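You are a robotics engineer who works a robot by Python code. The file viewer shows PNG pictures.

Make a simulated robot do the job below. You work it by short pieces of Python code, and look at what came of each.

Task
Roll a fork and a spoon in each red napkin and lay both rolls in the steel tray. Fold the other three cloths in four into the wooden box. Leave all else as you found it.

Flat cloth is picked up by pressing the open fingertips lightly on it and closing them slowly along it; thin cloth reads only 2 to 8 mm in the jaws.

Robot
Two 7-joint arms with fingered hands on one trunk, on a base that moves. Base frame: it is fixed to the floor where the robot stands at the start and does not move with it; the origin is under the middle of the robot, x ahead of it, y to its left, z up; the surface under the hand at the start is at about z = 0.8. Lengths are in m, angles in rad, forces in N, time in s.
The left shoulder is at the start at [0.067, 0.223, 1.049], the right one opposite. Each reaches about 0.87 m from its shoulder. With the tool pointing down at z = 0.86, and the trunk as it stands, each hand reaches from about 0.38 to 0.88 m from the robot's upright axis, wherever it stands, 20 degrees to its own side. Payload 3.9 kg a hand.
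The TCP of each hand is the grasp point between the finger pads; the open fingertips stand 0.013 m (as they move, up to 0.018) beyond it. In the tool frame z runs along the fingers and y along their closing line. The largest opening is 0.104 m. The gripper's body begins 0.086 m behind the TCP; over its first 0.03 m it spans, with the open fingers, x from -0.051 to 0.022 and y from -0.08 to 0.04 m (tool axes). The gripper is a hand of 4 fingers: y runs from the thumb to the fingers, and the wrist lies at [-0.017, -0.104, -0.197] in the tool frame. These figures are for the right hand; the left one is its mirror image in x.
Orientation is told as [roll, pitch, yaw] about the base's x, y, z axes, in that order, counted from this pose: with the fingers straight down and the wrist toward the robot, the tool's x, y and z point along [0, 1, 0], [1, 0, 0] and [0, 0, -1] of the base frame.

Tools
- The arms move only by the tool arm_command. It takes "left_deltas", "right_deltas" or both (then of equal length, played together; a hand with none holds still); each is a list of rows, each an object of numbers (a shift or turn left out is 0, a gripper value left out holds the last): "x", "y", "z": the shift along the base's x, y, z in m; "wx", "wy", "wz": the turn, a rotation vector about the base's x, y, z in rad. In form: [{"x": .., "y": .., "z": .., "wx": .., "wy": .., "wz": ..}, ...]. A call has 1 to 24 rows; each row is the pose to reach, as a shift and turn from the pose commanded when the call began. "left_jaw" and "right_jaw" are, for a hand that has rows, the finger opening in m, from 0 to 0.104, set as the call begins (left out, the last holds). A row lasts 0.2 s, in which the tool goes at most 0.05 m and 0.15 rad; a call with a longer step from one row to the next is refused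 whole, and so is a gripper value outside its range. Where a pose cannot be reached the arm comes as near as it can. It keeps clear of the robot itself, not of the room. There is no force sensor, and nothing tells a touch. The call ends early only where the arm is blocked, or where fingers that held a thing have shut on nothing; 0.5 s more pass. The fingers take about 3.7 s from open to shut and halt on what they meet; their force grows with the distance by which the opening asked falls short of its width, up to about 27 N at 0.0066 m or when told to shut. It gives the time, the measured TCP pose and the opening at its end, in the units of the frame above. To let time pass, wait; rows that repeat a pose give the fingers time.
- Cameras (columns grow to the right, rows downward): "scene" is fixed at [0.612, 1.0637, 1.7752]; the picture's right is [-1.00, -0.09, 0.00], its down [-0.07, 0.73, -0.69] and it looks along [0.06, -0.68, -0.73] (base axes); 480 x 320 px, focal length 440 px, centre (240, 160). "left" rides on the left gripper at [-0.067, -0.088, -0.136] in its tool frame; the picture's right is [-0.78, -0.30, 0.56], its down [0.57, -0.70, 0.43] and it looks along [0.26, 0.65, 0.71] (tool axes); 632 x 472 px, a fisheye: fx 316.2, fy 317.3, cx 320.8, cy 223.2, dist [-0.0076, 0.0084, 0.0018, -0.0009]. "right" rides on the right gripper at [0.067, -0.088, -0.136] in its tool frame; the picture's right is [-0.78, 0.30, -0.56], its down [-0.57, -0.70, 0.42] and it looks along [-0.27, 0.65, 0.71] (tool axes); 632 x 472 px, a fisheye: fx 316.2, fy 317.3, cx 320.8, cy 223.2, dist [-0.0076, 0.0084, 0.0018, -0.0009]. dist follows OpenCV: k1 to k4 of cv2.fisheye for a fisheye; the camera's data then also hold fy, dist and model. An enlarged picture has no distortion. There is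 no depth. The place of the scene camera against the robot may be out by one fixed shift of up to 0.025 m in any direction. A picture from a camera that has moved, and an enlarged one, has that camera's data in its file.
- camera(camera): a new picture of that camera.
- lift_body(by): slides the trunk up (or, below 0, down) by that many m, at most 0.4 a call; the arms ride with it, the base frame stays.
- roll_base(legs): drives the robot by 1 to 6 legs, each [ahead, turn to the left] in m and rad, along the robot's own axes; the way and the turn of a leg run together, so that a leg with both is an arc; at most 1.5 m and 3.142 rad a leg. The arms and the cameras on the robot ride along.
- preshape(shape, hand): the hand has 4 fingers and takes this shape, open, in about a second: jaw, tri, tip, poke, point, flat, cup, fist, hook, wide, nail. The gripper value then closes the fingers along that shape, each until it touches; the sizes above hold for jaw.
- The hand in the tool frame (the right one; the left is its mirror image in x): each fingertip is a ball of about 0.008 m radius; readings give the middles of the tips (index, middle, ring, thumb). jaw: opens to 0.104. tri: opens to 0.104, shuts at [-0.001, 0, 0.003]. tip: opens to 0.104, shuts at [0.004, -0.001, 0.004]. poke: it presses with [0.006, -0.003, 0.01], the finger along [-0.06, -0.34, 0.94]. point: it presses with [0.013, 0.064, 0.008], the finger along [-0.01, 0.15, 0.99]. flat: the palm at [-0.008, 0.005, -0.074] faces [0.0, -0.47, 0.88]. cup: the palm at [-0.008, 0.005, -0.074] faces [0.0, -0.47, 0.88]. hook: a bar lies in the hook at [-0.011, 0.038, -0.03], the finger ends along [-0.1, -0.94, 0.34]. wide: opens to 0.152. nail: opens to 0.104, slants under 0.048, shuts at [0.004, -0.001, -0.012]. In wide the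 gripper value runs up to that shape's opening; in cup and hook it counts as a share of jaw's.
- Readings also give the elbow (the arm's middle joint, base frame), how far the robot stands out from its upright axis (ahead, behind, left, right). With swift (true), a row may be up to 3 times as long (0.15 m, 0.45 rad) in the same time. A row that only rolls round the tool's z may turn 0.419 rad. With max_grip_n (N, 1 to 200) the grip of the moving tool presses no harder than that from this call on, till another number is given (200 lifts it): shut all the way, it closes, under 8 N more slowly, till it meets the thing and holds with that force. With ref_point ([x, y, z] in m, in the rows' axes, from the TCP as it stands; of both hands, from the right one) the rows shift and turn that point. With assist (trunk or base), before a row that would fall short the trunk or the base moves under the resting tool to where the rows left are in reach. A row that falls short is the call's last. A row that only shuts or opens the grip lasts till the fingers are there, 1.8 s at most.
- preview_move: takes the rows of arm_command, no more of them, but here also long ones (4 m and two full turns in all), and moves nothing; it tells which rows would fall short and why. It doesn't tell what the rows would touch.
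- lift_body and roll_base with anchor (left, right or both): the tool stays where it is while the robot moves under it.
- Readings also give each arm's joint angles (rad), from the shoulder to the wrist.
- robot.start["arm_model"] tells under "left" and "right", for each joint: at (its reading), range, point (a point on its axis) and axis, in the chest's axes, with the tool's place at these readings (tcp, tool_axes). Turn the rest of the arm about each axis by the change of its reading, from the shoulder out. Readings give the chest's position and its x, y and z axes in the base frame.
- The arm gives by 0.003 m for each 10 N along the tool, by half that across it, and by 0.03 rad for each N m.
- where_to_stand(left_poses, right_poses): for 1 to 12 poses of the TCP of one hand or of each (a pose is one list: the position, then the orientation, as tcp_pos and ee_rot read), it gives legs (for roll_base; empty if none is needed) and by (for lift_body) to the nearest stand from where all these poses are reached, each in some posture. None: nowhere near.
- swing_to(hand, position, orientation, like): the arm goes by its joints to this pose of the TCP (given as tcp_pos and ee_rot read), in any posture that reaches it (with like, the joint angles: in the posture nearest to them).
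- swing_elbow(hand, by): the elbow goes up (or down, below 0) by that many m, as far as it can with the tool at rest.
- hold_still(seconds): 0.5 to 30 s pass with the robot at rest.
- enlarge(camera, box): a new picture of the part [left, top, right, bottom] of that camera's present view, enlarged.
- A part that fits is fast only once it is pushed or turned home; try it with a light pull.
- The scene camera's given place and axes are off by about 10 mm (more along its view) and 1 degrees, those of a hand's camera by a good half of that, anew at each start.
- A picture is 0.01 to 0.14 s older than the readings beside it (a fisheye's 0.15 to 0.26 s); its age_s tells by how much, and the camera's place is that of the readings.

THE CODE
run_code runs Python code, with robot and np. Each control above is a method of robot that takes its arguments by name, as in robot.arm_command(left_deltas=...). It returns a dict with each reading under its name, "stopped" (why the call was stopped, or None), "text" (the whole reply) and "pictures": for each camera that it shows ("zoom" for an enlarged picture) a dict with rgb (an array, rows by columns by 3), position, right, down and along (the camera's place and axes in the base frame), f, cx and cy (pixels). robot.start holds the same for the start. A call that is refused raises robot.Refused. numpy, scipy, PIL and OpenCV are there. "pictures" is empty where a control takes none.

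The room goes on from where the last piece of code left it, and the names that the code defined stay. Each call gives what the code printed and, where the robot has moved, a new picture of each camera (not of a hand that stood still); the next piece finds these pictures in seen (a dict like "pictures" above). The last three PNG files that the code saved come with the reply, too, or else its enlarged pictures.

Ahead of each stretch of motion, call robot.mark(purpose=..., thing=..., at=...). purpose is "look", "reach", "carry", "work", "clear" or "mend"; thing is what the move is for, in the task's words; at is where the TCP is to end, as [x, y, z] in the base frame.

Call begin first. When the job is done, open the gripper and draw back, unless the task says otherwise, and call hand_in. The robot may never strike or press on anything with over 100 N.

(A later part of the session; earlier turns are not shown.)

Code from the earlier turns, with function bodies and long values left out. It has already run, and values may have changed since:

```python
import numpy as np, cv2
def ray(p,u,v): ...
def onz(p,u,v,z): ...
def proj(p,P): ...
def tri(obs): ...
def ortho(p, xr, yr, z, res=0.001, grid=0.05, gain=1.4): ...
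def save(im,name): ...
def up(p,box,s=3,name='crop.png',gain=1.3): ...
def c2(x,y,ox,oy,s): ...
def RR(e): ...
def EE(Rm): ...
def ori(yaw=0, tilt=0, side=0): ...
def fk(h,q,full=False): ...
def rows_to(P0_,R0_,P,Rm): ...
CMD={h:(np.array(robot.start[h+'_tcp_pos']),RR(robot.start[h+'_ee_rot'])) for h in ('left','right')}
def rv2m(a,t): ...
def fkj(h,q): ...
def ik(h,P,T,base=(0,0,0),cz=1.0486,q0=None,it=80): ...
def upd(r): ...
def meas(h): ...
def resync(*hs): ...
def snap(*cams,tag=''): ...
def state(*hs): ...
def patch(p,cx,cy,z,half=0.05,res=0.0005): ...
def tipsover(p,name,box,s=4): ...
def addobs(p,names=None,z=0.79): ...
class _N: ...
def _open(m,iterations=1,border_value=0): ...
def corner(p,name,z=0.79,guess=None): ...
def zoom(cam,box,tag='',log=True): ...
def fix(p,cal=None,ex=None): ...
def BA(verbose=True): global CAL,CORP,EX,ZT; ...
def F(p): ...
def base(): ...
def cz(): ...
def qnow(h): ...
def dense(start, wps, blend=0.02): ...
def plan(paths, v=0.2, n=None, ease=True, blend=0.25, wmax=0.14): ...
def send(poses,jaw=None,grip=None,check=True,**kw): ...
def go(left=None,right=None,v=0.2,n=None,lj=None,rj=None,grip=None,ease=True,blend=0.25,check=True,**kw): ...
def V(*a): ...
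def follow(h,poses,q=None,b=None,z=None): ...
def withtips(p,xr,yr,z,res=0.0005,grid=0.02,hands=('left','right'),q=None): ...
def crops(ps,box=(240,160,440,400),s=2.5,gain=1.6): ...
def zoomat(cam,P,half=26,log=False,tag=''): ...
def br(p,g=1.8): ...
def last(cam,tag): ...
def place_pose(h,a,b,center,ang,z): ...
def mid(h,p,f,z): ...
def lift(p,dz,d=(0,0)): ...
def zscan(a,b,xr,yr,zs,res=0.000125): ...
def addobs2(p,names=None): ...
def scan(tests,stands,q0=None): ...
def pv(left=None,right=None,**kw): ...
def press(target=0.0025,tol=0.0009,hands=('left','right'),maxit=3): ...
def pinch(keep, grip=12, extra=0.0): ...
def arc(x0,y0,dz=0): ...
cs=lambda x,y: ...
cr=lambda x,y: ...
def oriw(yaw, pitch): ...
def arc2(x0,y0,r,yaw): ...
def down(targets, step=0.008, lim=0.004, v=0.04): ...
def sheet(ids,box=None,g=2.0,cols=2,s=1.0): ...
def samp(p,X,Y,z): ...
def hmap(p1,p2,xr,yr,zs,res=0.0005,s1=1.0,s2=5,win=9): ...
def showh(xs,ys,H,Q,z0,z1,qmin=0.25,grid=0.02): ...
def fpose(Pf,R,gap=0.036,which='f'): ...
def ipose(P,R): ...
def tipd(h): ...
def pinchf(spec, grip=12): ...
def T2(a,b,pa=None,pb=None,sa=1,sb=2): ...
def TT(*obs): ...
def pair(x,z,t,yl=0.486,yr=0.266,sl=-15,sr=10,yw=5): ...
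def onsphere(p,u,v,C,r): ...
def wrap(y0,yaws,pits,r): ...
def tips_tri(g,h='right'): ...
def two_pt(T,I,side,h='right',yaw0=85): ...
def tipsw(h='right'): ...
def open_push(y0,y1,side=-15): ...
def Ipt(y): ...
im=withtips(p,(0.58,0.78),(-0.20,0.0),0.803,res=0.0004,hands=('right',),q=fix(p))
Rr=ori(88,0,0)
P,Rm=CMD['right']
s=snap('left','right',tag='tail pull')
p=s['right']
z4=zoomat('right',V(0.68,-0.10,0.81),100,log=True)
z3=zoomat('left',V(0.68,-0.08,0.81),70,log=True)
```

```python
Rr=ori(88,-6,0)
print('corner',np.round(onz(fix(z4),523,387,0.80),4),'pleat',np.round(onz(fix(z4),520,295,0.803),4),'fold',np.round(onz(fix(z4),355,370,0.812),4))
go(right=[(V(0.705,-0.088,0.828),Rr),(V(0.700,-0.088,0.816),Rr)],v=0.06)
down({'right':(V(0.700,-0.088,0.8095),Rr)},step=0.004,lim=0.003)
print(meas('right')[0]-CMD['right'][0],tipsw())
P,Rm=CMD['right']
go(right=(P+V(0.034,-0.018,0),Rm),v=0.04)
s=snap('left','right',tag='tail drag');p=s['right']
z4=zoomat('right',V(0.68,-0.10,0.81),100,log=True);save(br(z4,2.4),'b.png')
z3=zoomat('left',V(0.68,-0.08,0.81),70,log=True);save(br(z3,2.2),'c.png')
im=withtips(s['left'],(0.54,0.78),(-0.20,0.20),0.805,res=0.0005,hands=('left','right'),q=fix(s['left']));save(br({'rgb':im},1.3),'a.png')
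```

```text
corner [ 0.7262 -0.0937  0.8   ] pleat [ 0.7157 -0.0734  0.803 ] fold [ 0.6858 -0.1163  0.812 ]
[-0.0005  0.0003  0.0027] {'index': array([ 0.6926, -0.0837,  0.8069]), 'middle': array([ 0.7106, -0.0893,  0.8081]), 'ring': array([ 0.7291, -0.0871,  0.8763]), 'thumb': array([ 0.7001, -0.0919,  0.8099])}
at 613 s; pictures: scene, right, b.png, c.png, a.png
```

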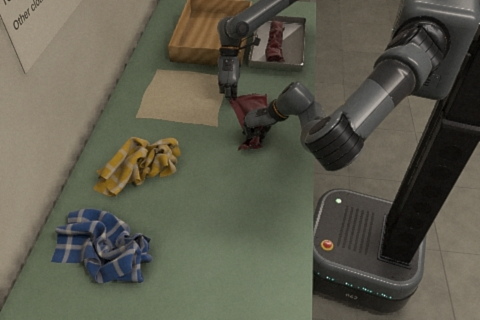

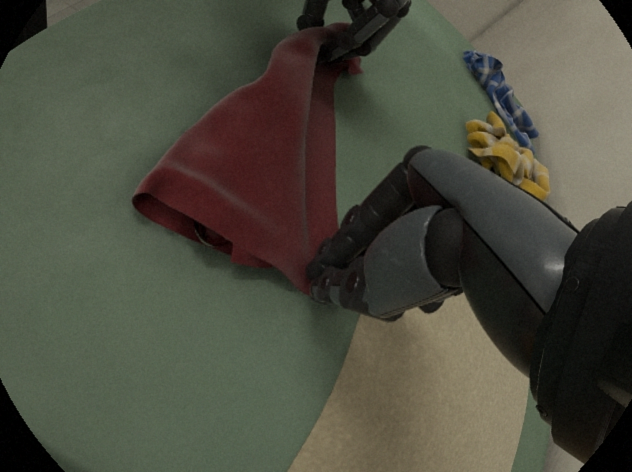

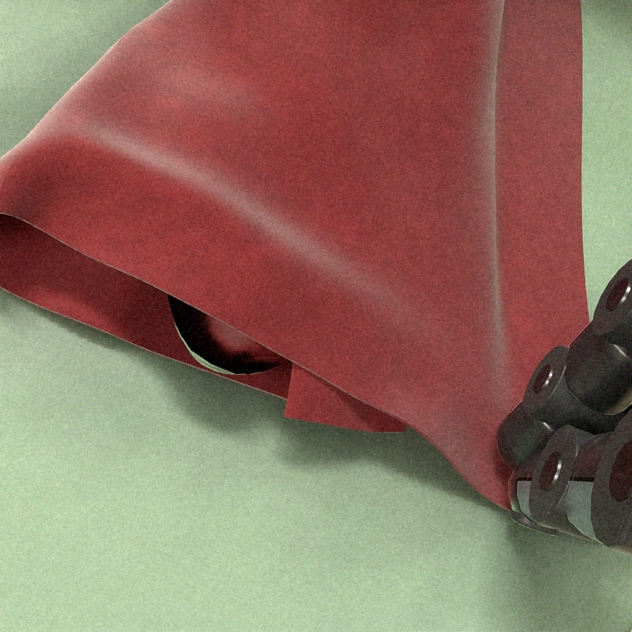

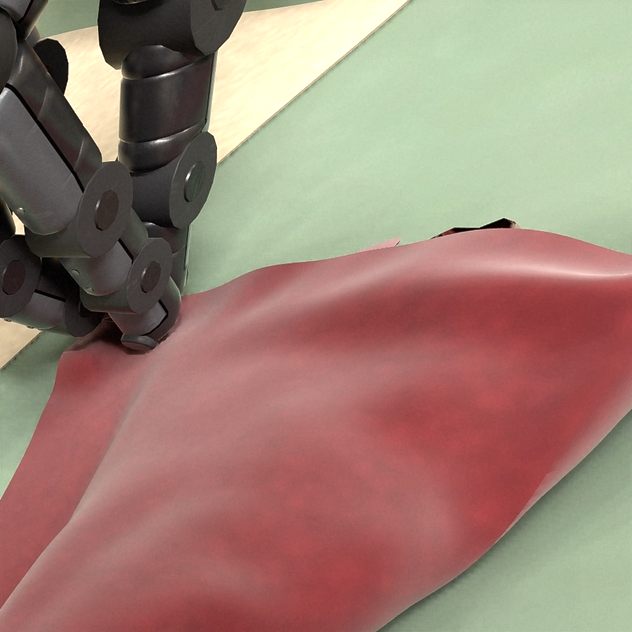

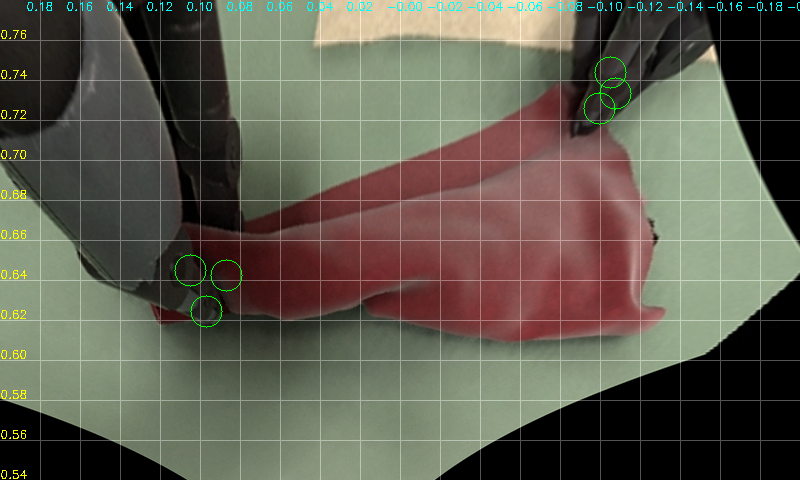

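```python
robot.mark(purpose='mend',thing='second red napkin: take both tail corners to wrap it tight again',at=[0.70,0.0,0.81])
L=CMD['left'];Rr=CMD['right']
go(left=(L[0]+V(0,0,0.004),L[1]),right=(Rr[0]+V(0,0,0.02),Rr[1]),n=5,lj=0.036,rj=0.036,ease=False,grip=200)
go(left=[(L[0]+V(0.002,0.004,0.045),ori(-15,0,0)),(V(0.69,0.135,0.865),ori(-30,0,0))],right=[(V(0.73,-0.105,0.85),ori(70,0,0)),(V(0.725,-0.105,0.86),ori(45,0,0))],v=0.08)
s=snap('left','right',tag='B loose');
im=withtips(s['left'],(0.56,0.78),(-0.18,0.20),0.805,res=0.0005,hands=('left','right'),q=fix(s['left']))
im2=withtips(s['right'],(0.56,0.78),(-0.18,0.20),0.805,res=0.0005,hands=('left','right'),q=fix(s['right']));save(br({'rgb':np.vstack([im,im2])},1.3),'a.png')
z3=zoomat('scene',V(0.66,0.125,0.81),22,log=True);save(br(z3,2.2),'b.png')
z4=zoomat('right',V(0.67,-0.08,0.81),110,log=True);save(br(z4,2.4),'c.png')
```

```text
at 617 s; pictures: scene, right, left, a.png, b.png, c.png
```

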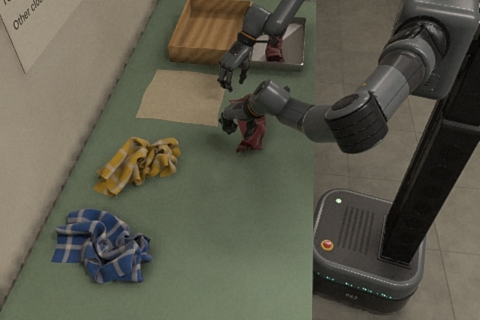

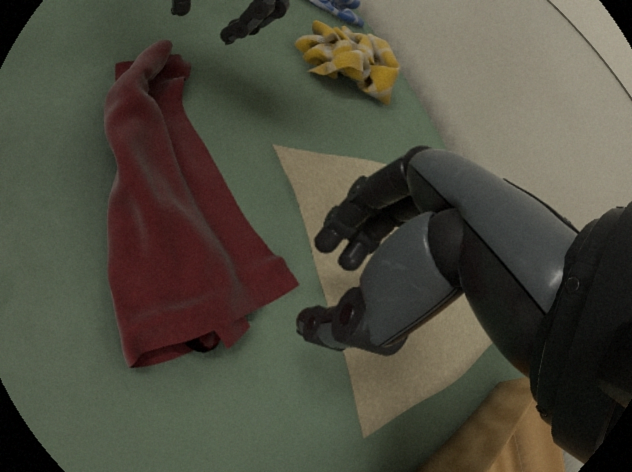

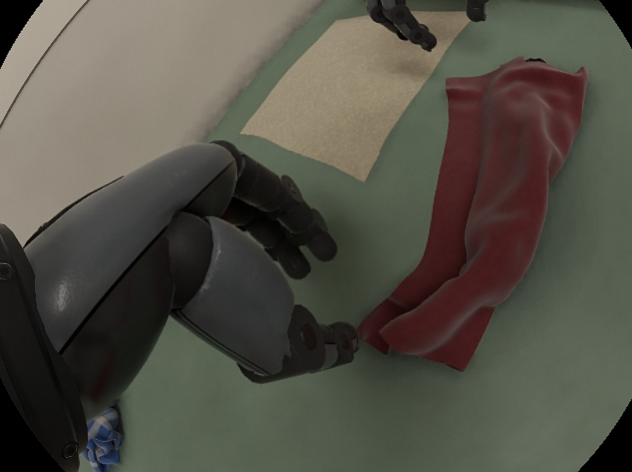

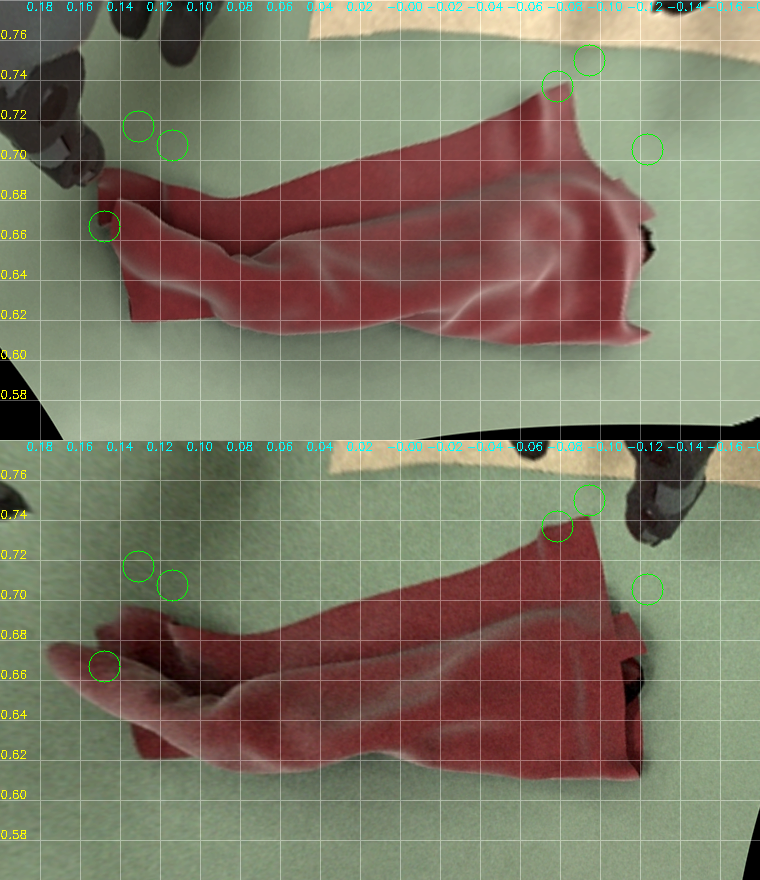

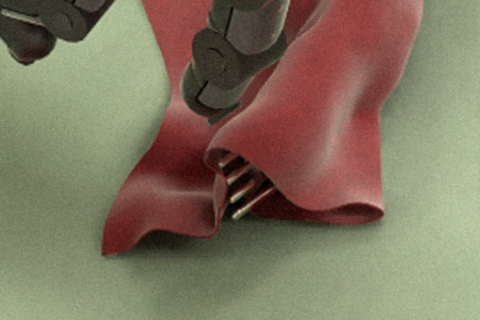

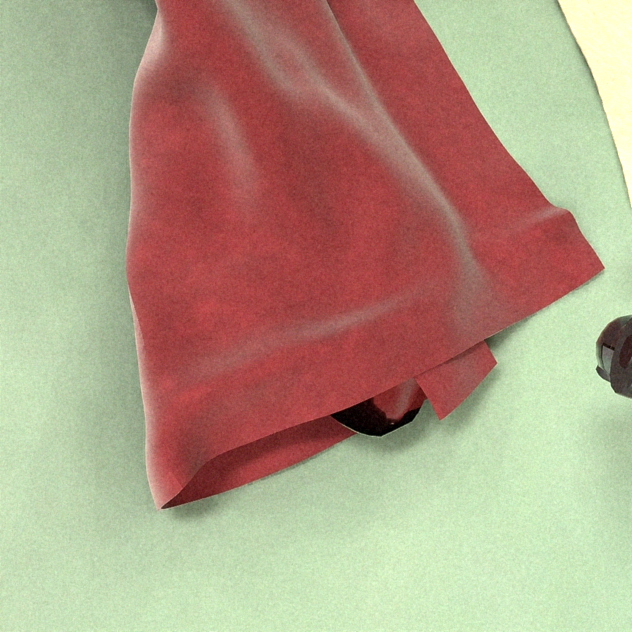

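```python
robot.mark(purpose='work',thing='second red napkin: draw the wrap tight by its tail',at=[0.75,-0.07,0.81])
Rl=ori(-15,-15,0);Rr=ori(20,-15,0)
TL=(V(0.674,0.092,0.8085),Rl);TR=(V(0.707,-0.072,0.8105),Rr)
pv(left=[lift(TL,0.03),TL,lift(TL,0,(0.04,0.005))],right=[lift(TR,0.03),TR,lift(TR,0,(0.045,-0.005))])
go(left=[lift(TL,0.04,(0.008,0.012)),lift(TL,0.014,(0.004,0))],right=[lift(TR,0.04,(0.006,-0.012)),lift(TR,0.014,(0.002,0))],n=10,lj=0.0,rj=0.0,grip=10)
s=snap('left','right',tag='pre drag');
im=withtips(s['left'],(0.56,0.78),(-0.18,0.20),0.80,res=0.0005,hands=('left','right'),q=fix(s['left']))
im2=withtips(s['right'],(0.56,0.78),(-0.18,0.20),0.80,res=0.0005,hands=('left','right'),q=fix(s['right']));save(br({'rgb':np.vstack([im,im2])},1.3),'a.png')
z3=zoomat('scene',V(0.66,0.11,0.81),22,log=True);save(br(z3,2.2),'b.png')
print(tipsw('left'),tipsw('right'))
```

```text
7 every row is in reach
{'index': array([0.6801, 0.0827, 0.8166]), 'middle': array([0.6821, 0.1011, 0.8178]), 'ring': array([0.6939, 0.118 , 0.8813]), 'thumb': array([0.6706, 0.0924, 0.821 ])} {'index': array([ 0.7088, -0.0642,  0.8191]), 'middle': array([ 0.7136, -0.0824,  0.8206]), 'ring': array([ 0.7282, -0.097 ,  0.8842]), 'thumb': array([ 0.702 , -0.0745,  0.8239])}
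at 620 s; pictures: scene, right, left, a.png, b.png
```

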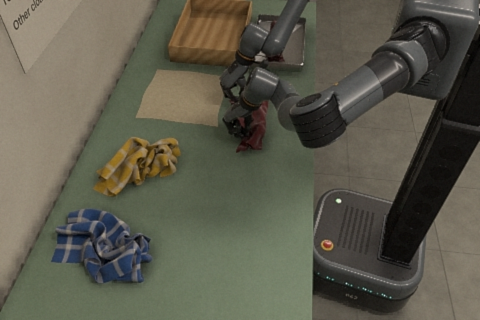

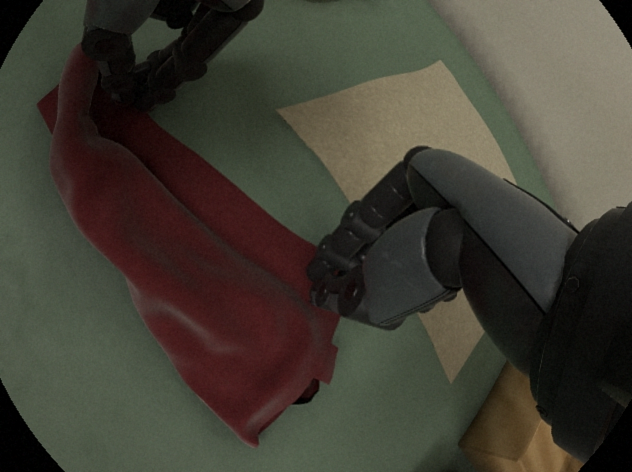

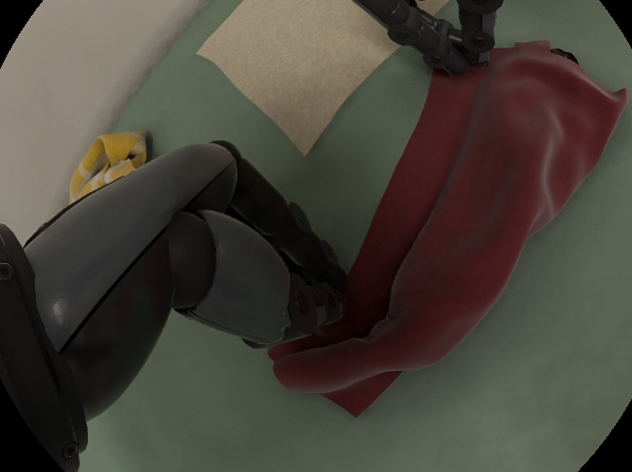

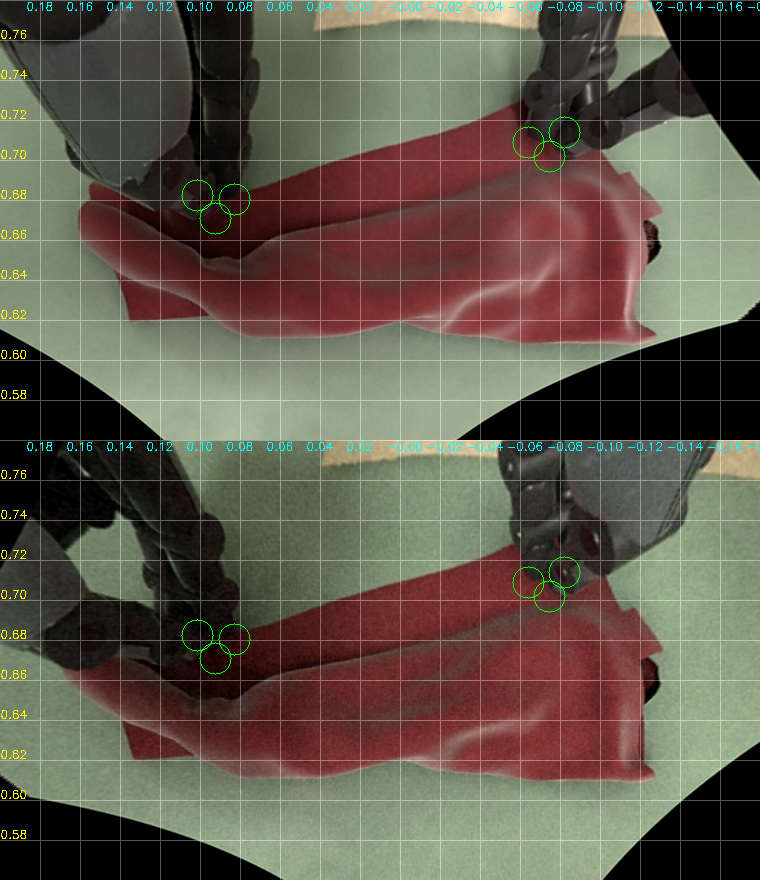

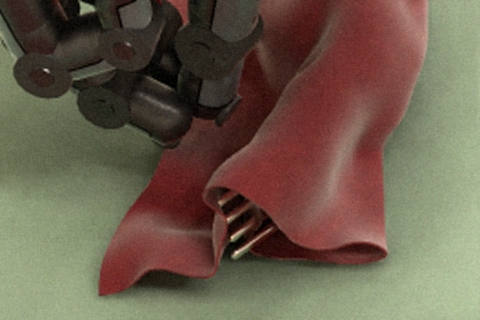

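```python
TL=(V(0.6695,0.092,0.8088),Rl);TR=(V(0.707,-0.070,0.8103),Rr)
down({'left':TL,'right':TR},step=0.008,lim=0.0035)
print(meas('left')[0]-CMD['left'][0],meas('right')[0]-CMD['right'][0])
go(left=lift(CMD['left'],0,(0.042,0.006)),right=lift(CMD['right'],0,(0.036,-0.010)),v=0.035)
s=snap('left','right',tag='dragged');
im=withtips(s['left'],(0.56,0.80),(-0.18,0.20),0.803,res=0.0005,hands=('left','right'),q=fix(s['left']))
im2=withtips(s['right'],(0.56,0.80),(-0.18,0.20),0.803,res=0.0005,hands=('left','right'),q=fix(s['right']));save(br({'rgb':np.vstack([im,im2])},1.3),'a.png')
z3=zoomat('scene',V(0.66,0.11,0.81),22,log=True);save(br(z3,2.2),'b.png')
z4=zoomat('right',V(0.67,-0.10,0.81),80,log=True);save(br(z4,2.4),'c.png')
```

```text
[ 0.0005 -0.0013  0.0018] [0.0004 0.0006 0.0018]
at 624 s; pictures: scene, right, left, a.png, b.png, c.png
```

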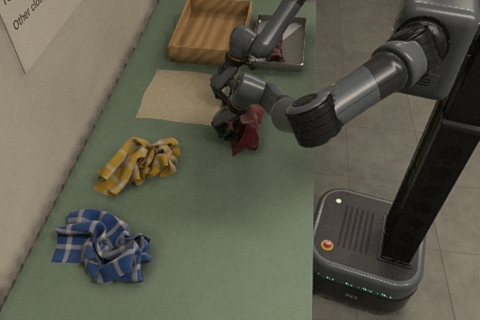

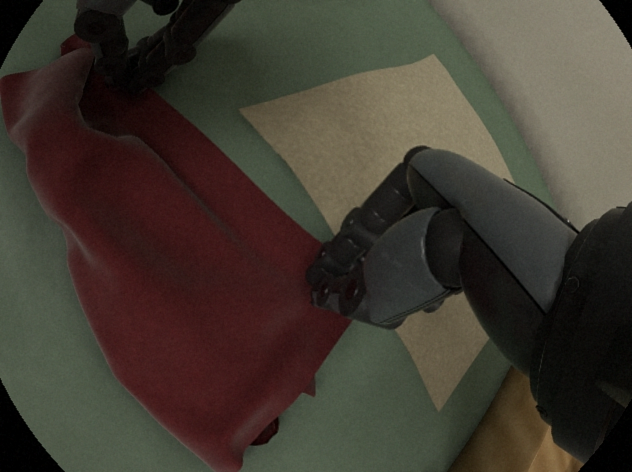

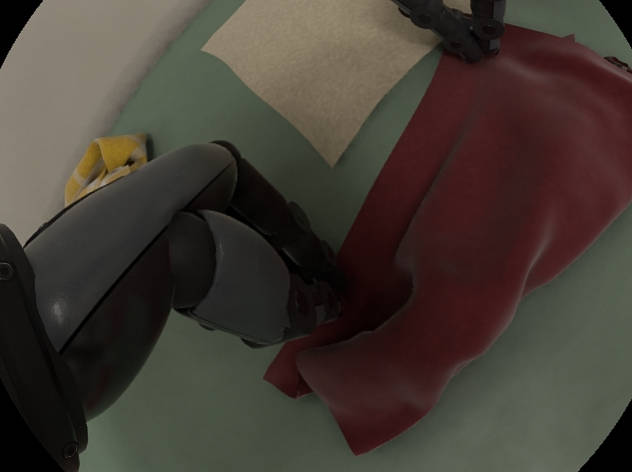

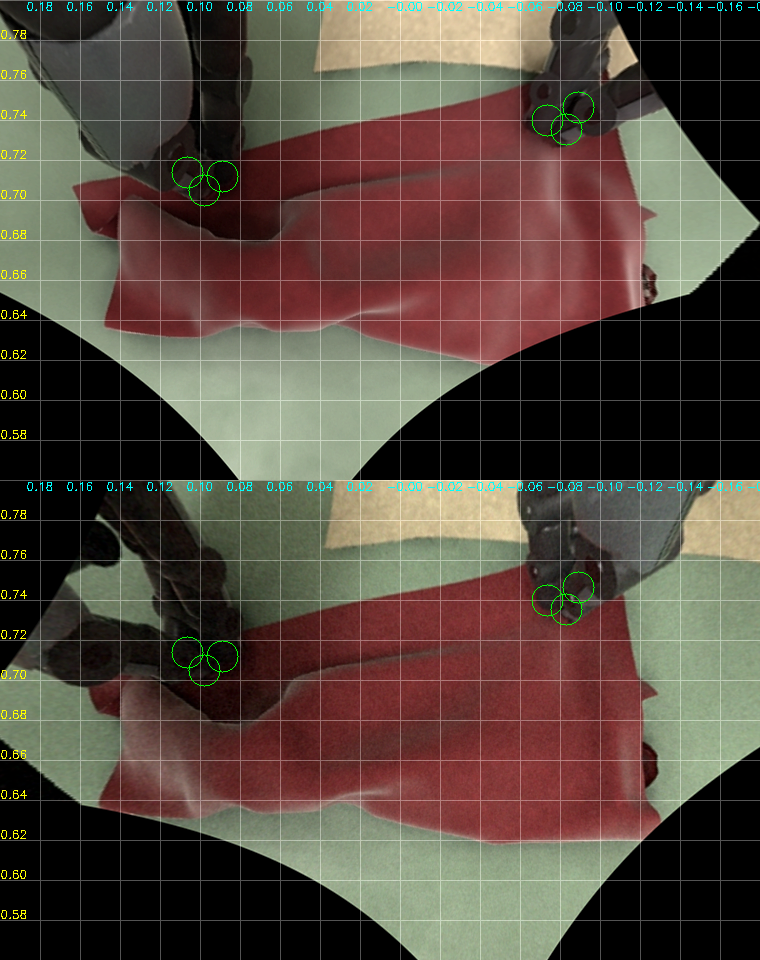

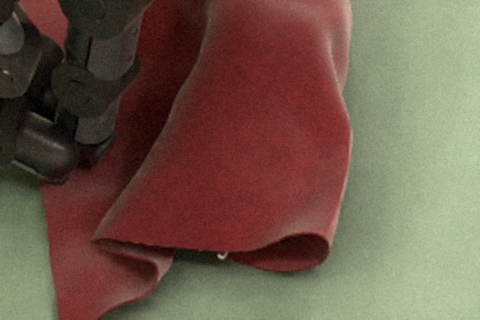

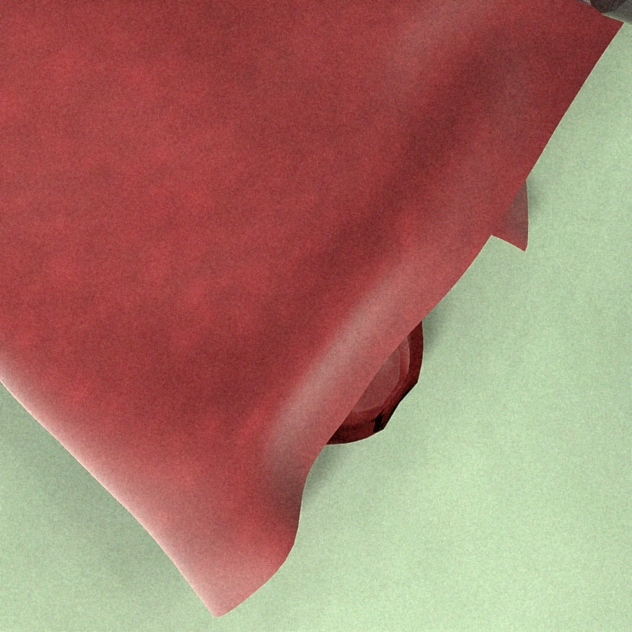

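```python
robot.mark(purpose='mend',thing='second red napkin: open the wrap by its tail',at=[0.737,-0.074,0.81])
Rl=ori(-88,0,0);Rr=ori(78,0,0)
TL=(V(0.7075,0.094,0.807),Rl);TR=(V(0.737,-0.074,0.809),Rr)
wl=[lift(CMD['left'],0.025),(V(0.715,0.105,0.85),ori(-55,-5,0)),lift(TL,0.025,(0.003,0))]
wr=[lift(CMD['right'],0.025),(V(0.742,-0.088,0.85),ori(50,-5,0)),lift(TR,0.022)]
pv(left=wl+[TL,(V(0.62,0.10,0.93),Rl),(V(0.50,0.10,0.82),ori(-70,0,0))],right=wr+[TR,(V(0.62,-0.08,0.93),Rr),(V(0.50,-0.08,0.82),ori(70,0,0))])
go(left=wl,right=wr,n=13,lj=0.03,rj=0.033,grip=200)
s=snap('left','right',tag='pre peel');
im=withtips(s['left'],(0.56,0.80),(-0.18,0.20),0.80,res=0.0005,hands=('left','right'),q=fix(s['left']))
im2=withtips(s['right'],(0.56,0.80),(-0.18,0.20),0.80,res=0.0005,hands=('left','right'),q=fix(s['right']));save(br({'rgb':np.vstack([im,im2])},1.3),'a.png')
z3=zoomat('left',V(0.69,0.10,0.81),100,log=True);save(br(z3,2.2),'b.png')
z4=zoomat('right',V(0.71,-0.08,0.81),110,log=True);save(br(z4,2.4),'c.png')
```

```text
20 every row is in reach
at 627 s; pictures: scene, right, left, a.png, b.png, c.png
```

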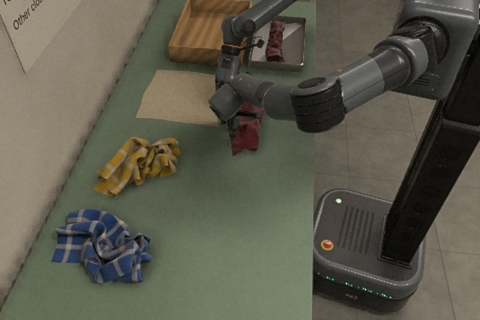

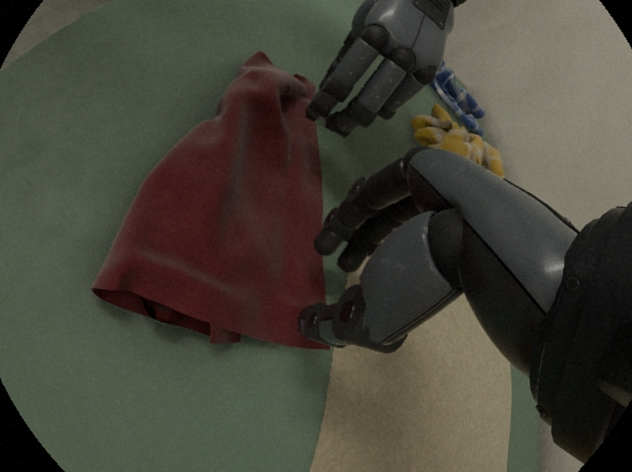

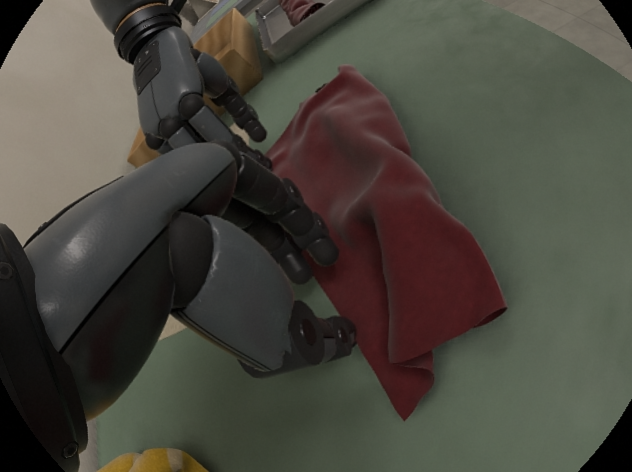

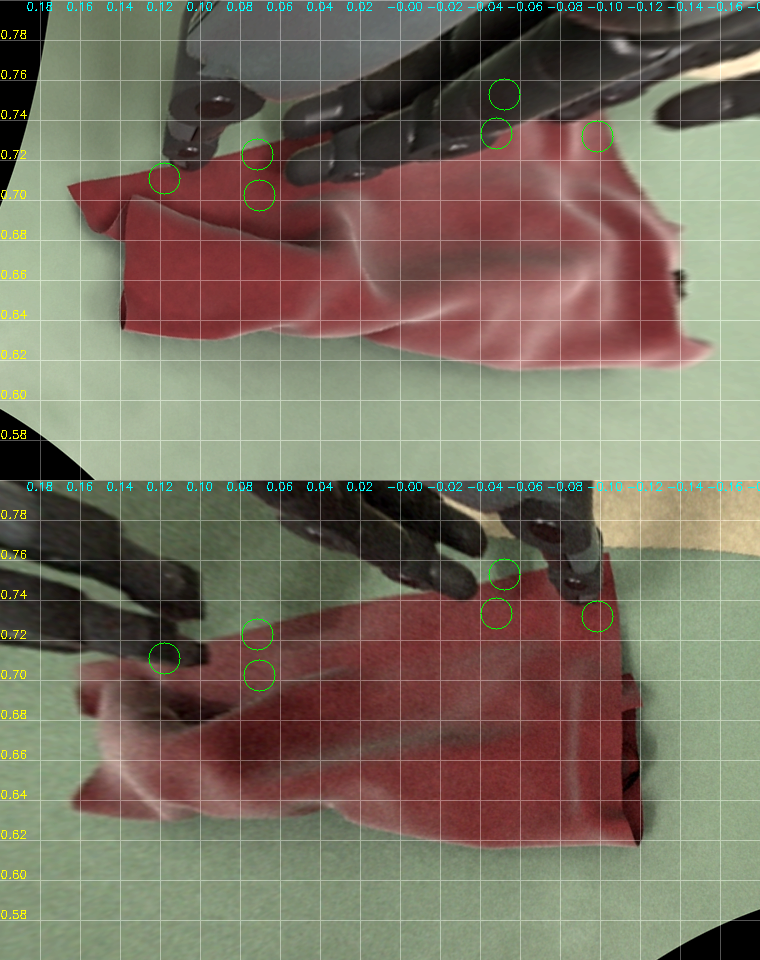

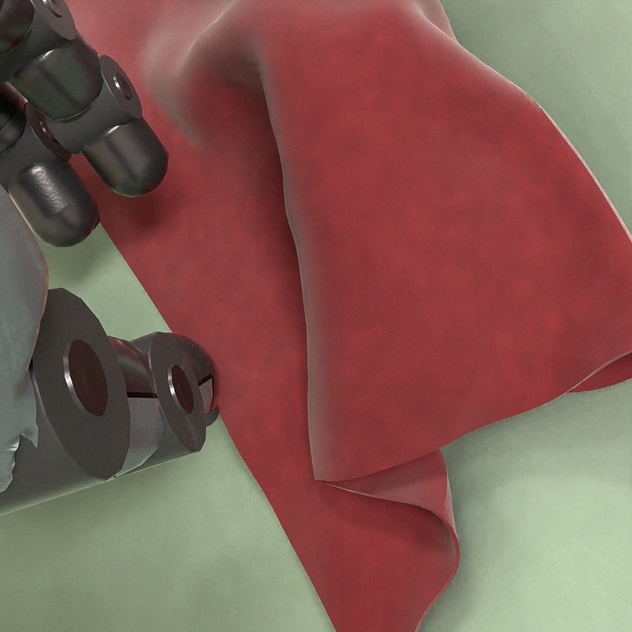

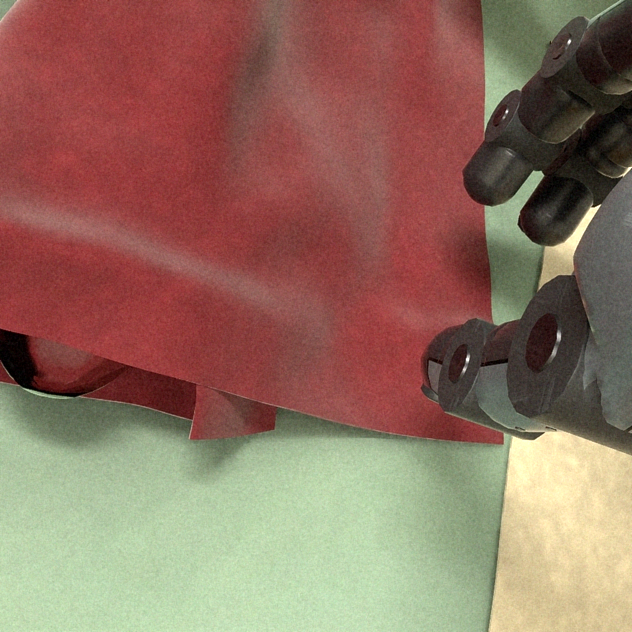

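```python
TL=(V(0.7045,0.092,0.807),Rl);TR=(V(0.7315,-0.069,0.809),Rr)
go(left=lift(TL,0.011),right=lift(TR,0.011),v=0.05)
down({'left':TL,'right':TR},step=0.006,lim=0.0035)
print(meas('left')[0]-CMD['left'][0],meas('right')[0]-CMD['right'][0])
press(0.0028)
pinch({'left':0,'right':0},grip=8)
s=snap('left','right',tag='peel pinch');
z3=zoomat('left',V(0.70,0.09,0.81),90,log=True);save(br(z3,2.4),'b.png')
z4=zoomat('right',V(0.72,-0.07,0.81),90,log=True);save(br(z4,2.4),'c.png')
```

```text
[ 0.     -0.001   0.0028] [0.     0.0006 0.0028]
press {'left': (np.float64(0.8098), np.float64(0.0028)), 'right': (np.float64(0.8118), np.float64(0.0028))}
left index-thumb 0.0099 middle-thumb 0.0067 gap 0.0 pos [0.7044, 0.0911, 0.8102]
right index-thumb 0.0074 middle-thumb 0.0057 gap 0.0 pos [0.7313, -0.068, 0.8119]
at 633 s; pictures: scene, right, left, b.png, c.png
```

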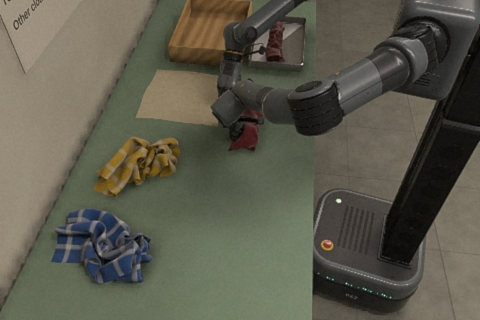

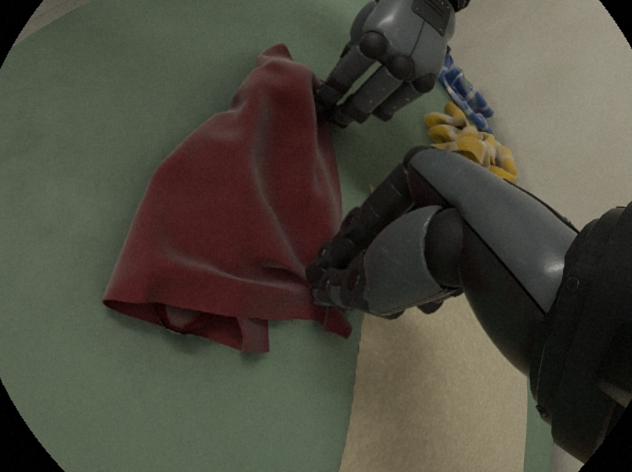

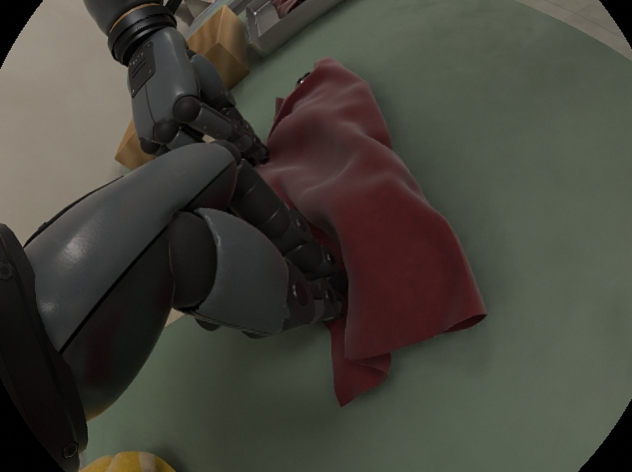

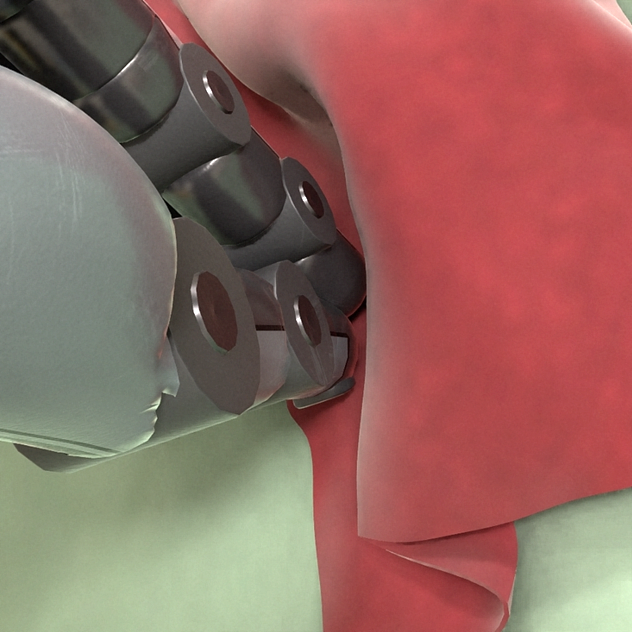

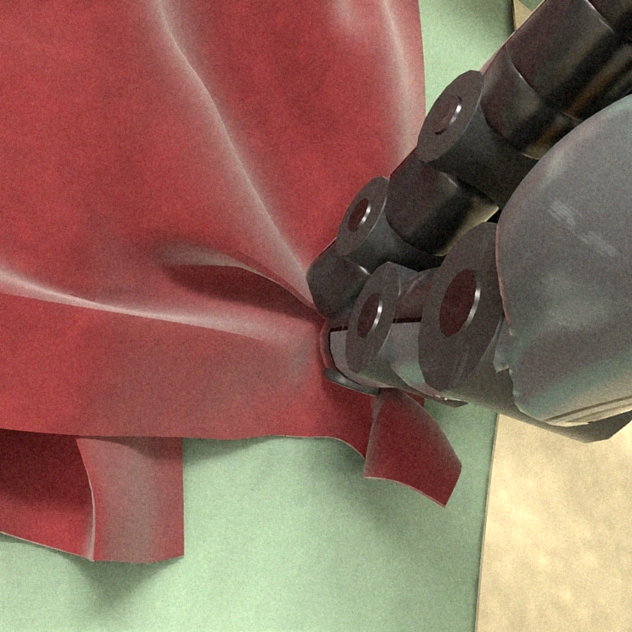

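```python
go(left=lift(CMD['left'],0.022,(0,-0.003)),right=lift(CMD['right'],0.022,(-0.002,0.003)),n=4,lj=0,rj=0,grip=18)
print(tipd('left'),tipd('right'))
s=snap('left','right',tag='peel lift');
z3=zoomat('left',V(0.70,0.09,0.81),90,log=True);save(br(z3,2.4),'b.png')
z4=zoomat('right',V(0.72,-0.07,0.81),90,log=True);save(br(z4,2.4),'c.png')
```

```text
(np.float64(0.0107), np.float64(0.0075)) (np.float64(0.0099), np.float64(0.0076))
at 635 s; pictures: scene, right, left, b.png, c.png
```

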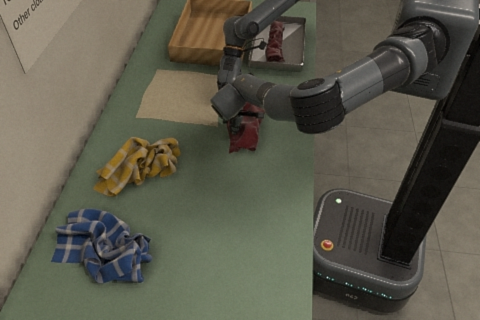

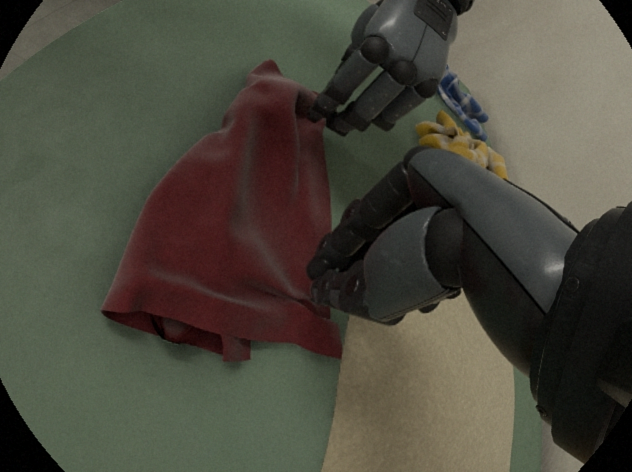

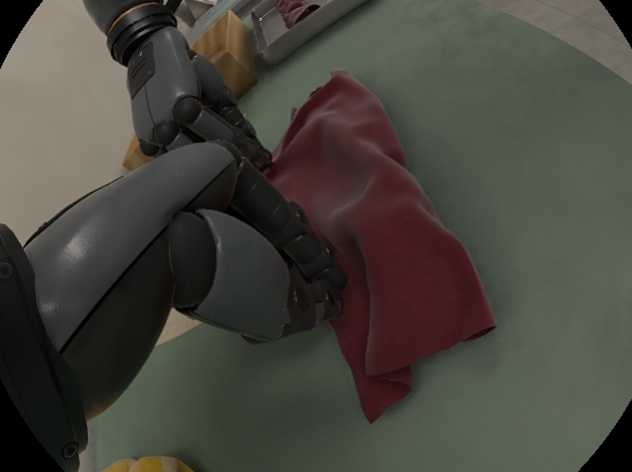

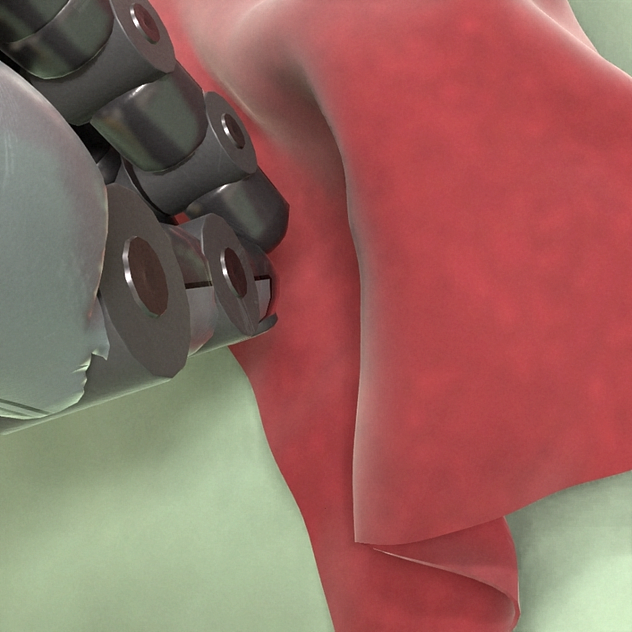

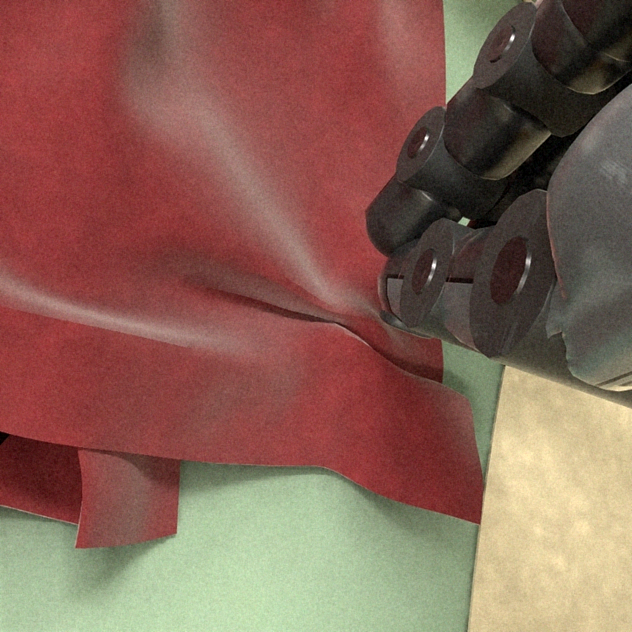

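```python
Rl=ori(-93,0,0);Rr=ori(12,0,0)
wl=[(V(0.706,0.095,0.84),ori(-90,0,0)),(V(0.709,0.091,0.83),Rl)]
wr=[(V(0.73,-0.085,0.845),ori(45,0,0)),(V(0.724,-0.078,0.832),Rr)]
go(left=wl,right=wr,n=9,lj=0.042,rj=0.036,grip=200)
s=snap('left','right',tag='pre peel2');
im=withtips(s['left'],(0.56,0.80),(-0.18,0.20),0.80,res=0.0005,hands=('left','right'),q=fix(s['left']))
im2=withtips(s['right'],(0.56,0.80),(-0.18,0.20),0.80,res=0.0005,hands=('left','right'),q=fix(s['right']));save(br({'rgb':np.vstack([im,im2])},1.3),'a.png')
z4=zoomat('right',V(0.72,-0.07,0.80),90,log=True);save(br(z4,2.4),'c.png')
print(tipsw('left'),tipsw('right'))
```

```text
{'index': array([0.6985, 0.0622, 0.8264]), 'middle': array([0.7181, 0.0607, 0.8265]), 'ring': array([0.7388, 0.0963, 0.8848]), 'thumb': array([0.7101, 0.1197, 0.8269])} {'index': array([ 0.7464, -0.063 ,  0.8288]), 'middle': array([ 0.7519, -0.0829,  0.829 ]), 'ring': array([ 0.7226, -0.1085,  0.8871]), 'thumb': array([ 0.6977, -0.0832,  0.829 ])}
at 637 s; pictures: scene, right, left, a.png, c.png
```

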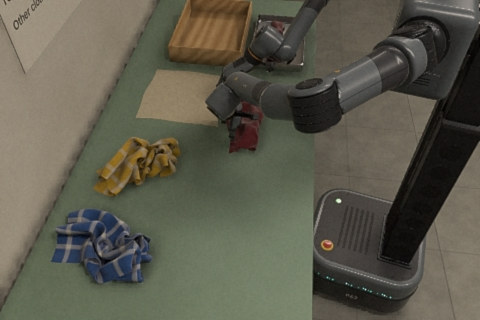

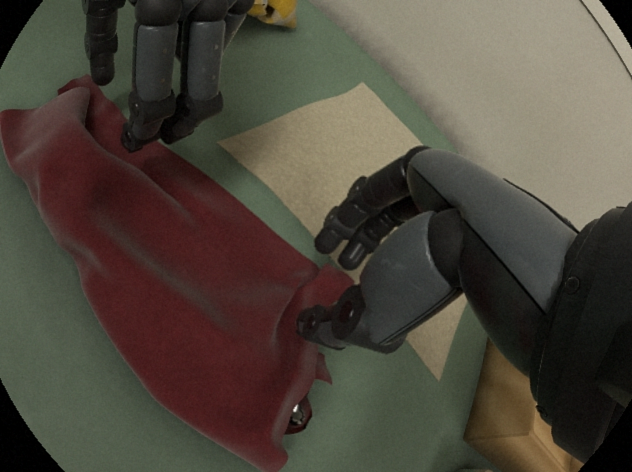

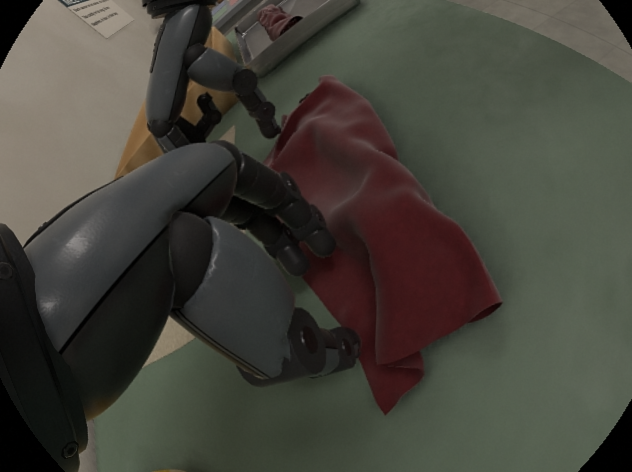

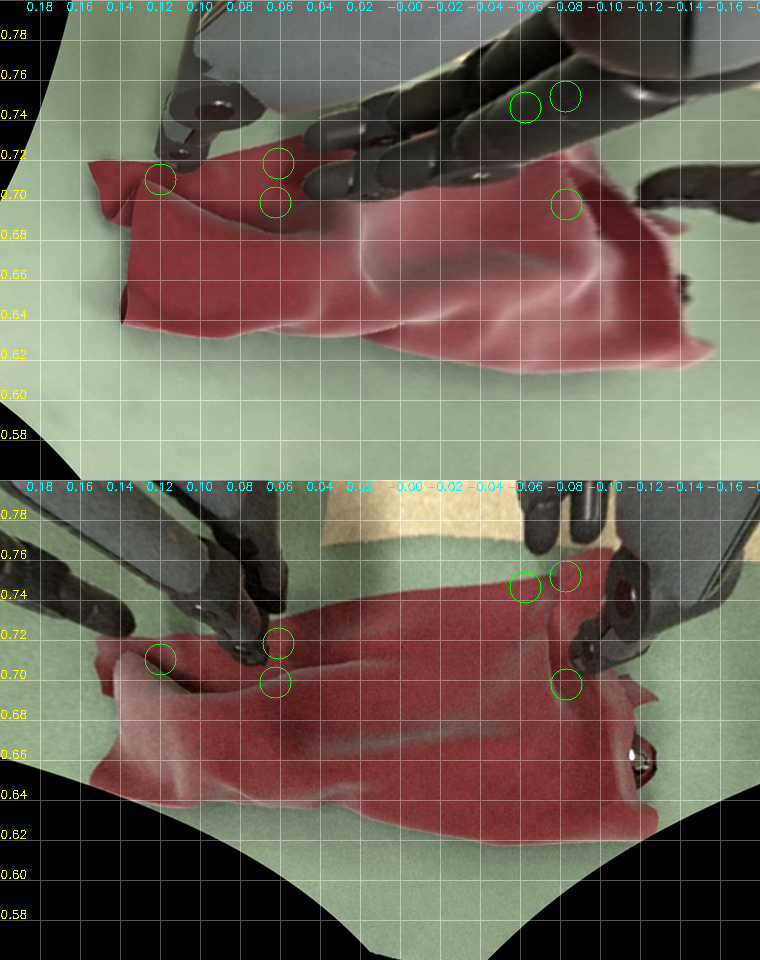

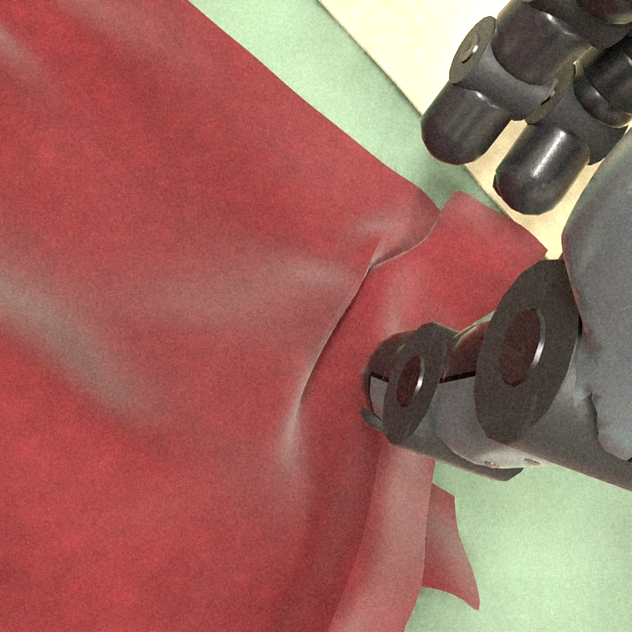

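```python
Rl=ori(-88,0,0);Rr=ori(10,-2,0)
TL=(V(0.7095,0.085,0.807),Rl);TR=(V(0.7245,-0.077,0.8095),Rr)
go(left=lift(TL,0.011),right=lift(TR,0.011),n=3,rj=0.029)
down({'left':TL,'right':TR},step=0.006,lim=0.0035)
press(0.0028)
print(tipsw('left'),tipsw('right'))
pinchf({'left':('f',None),'right':('t',None)},9)
s=snap('left','right',tag='peel pinch2');
z3=zoomat('left',V(0.70,0.07,0.81),90,log=True);save(br(z3,2.4),'b.png')
z4=zoomat('right',V(0.71,-0.075,0.81),90,log=True);save(br(z4,2.4),'c.png')
```

```text
press {'left': (np.float64(0.8094), np.float64(0.0024)), 'right': (np.float64(0.8119), np.float64(0.0024))}
{'index': array([0.702 , 0.055 , 0.8055]), 'middle': array([0.7212, 0.0566, 0.8063]), 'ring': array([0.7391, 0.0924, 0.8639]), 'thumb': array([0.7088, 0.1133, 0.806 ])} {'index': array([ 0.7446, -0.0643,  0.8072]), 'middle': array([ 0.7484, -0.0838,  0.8073]), 'ring': array([ 0.7241, -0.1076,  0.8664]), 'thumb': array([ 0.7014, -0.0809,  0.8093])}
left tips (np.float64(0.0141), np.float64(0.0108)) pos [0.7105, 0.0633, 0.8105]
right tips (np.float64(0.0111), np.float64(0.0108)) pos [0.7111, -0.079, 0.8117]
at 642 s; pictures: scene, right, left, b.png, c.png
```

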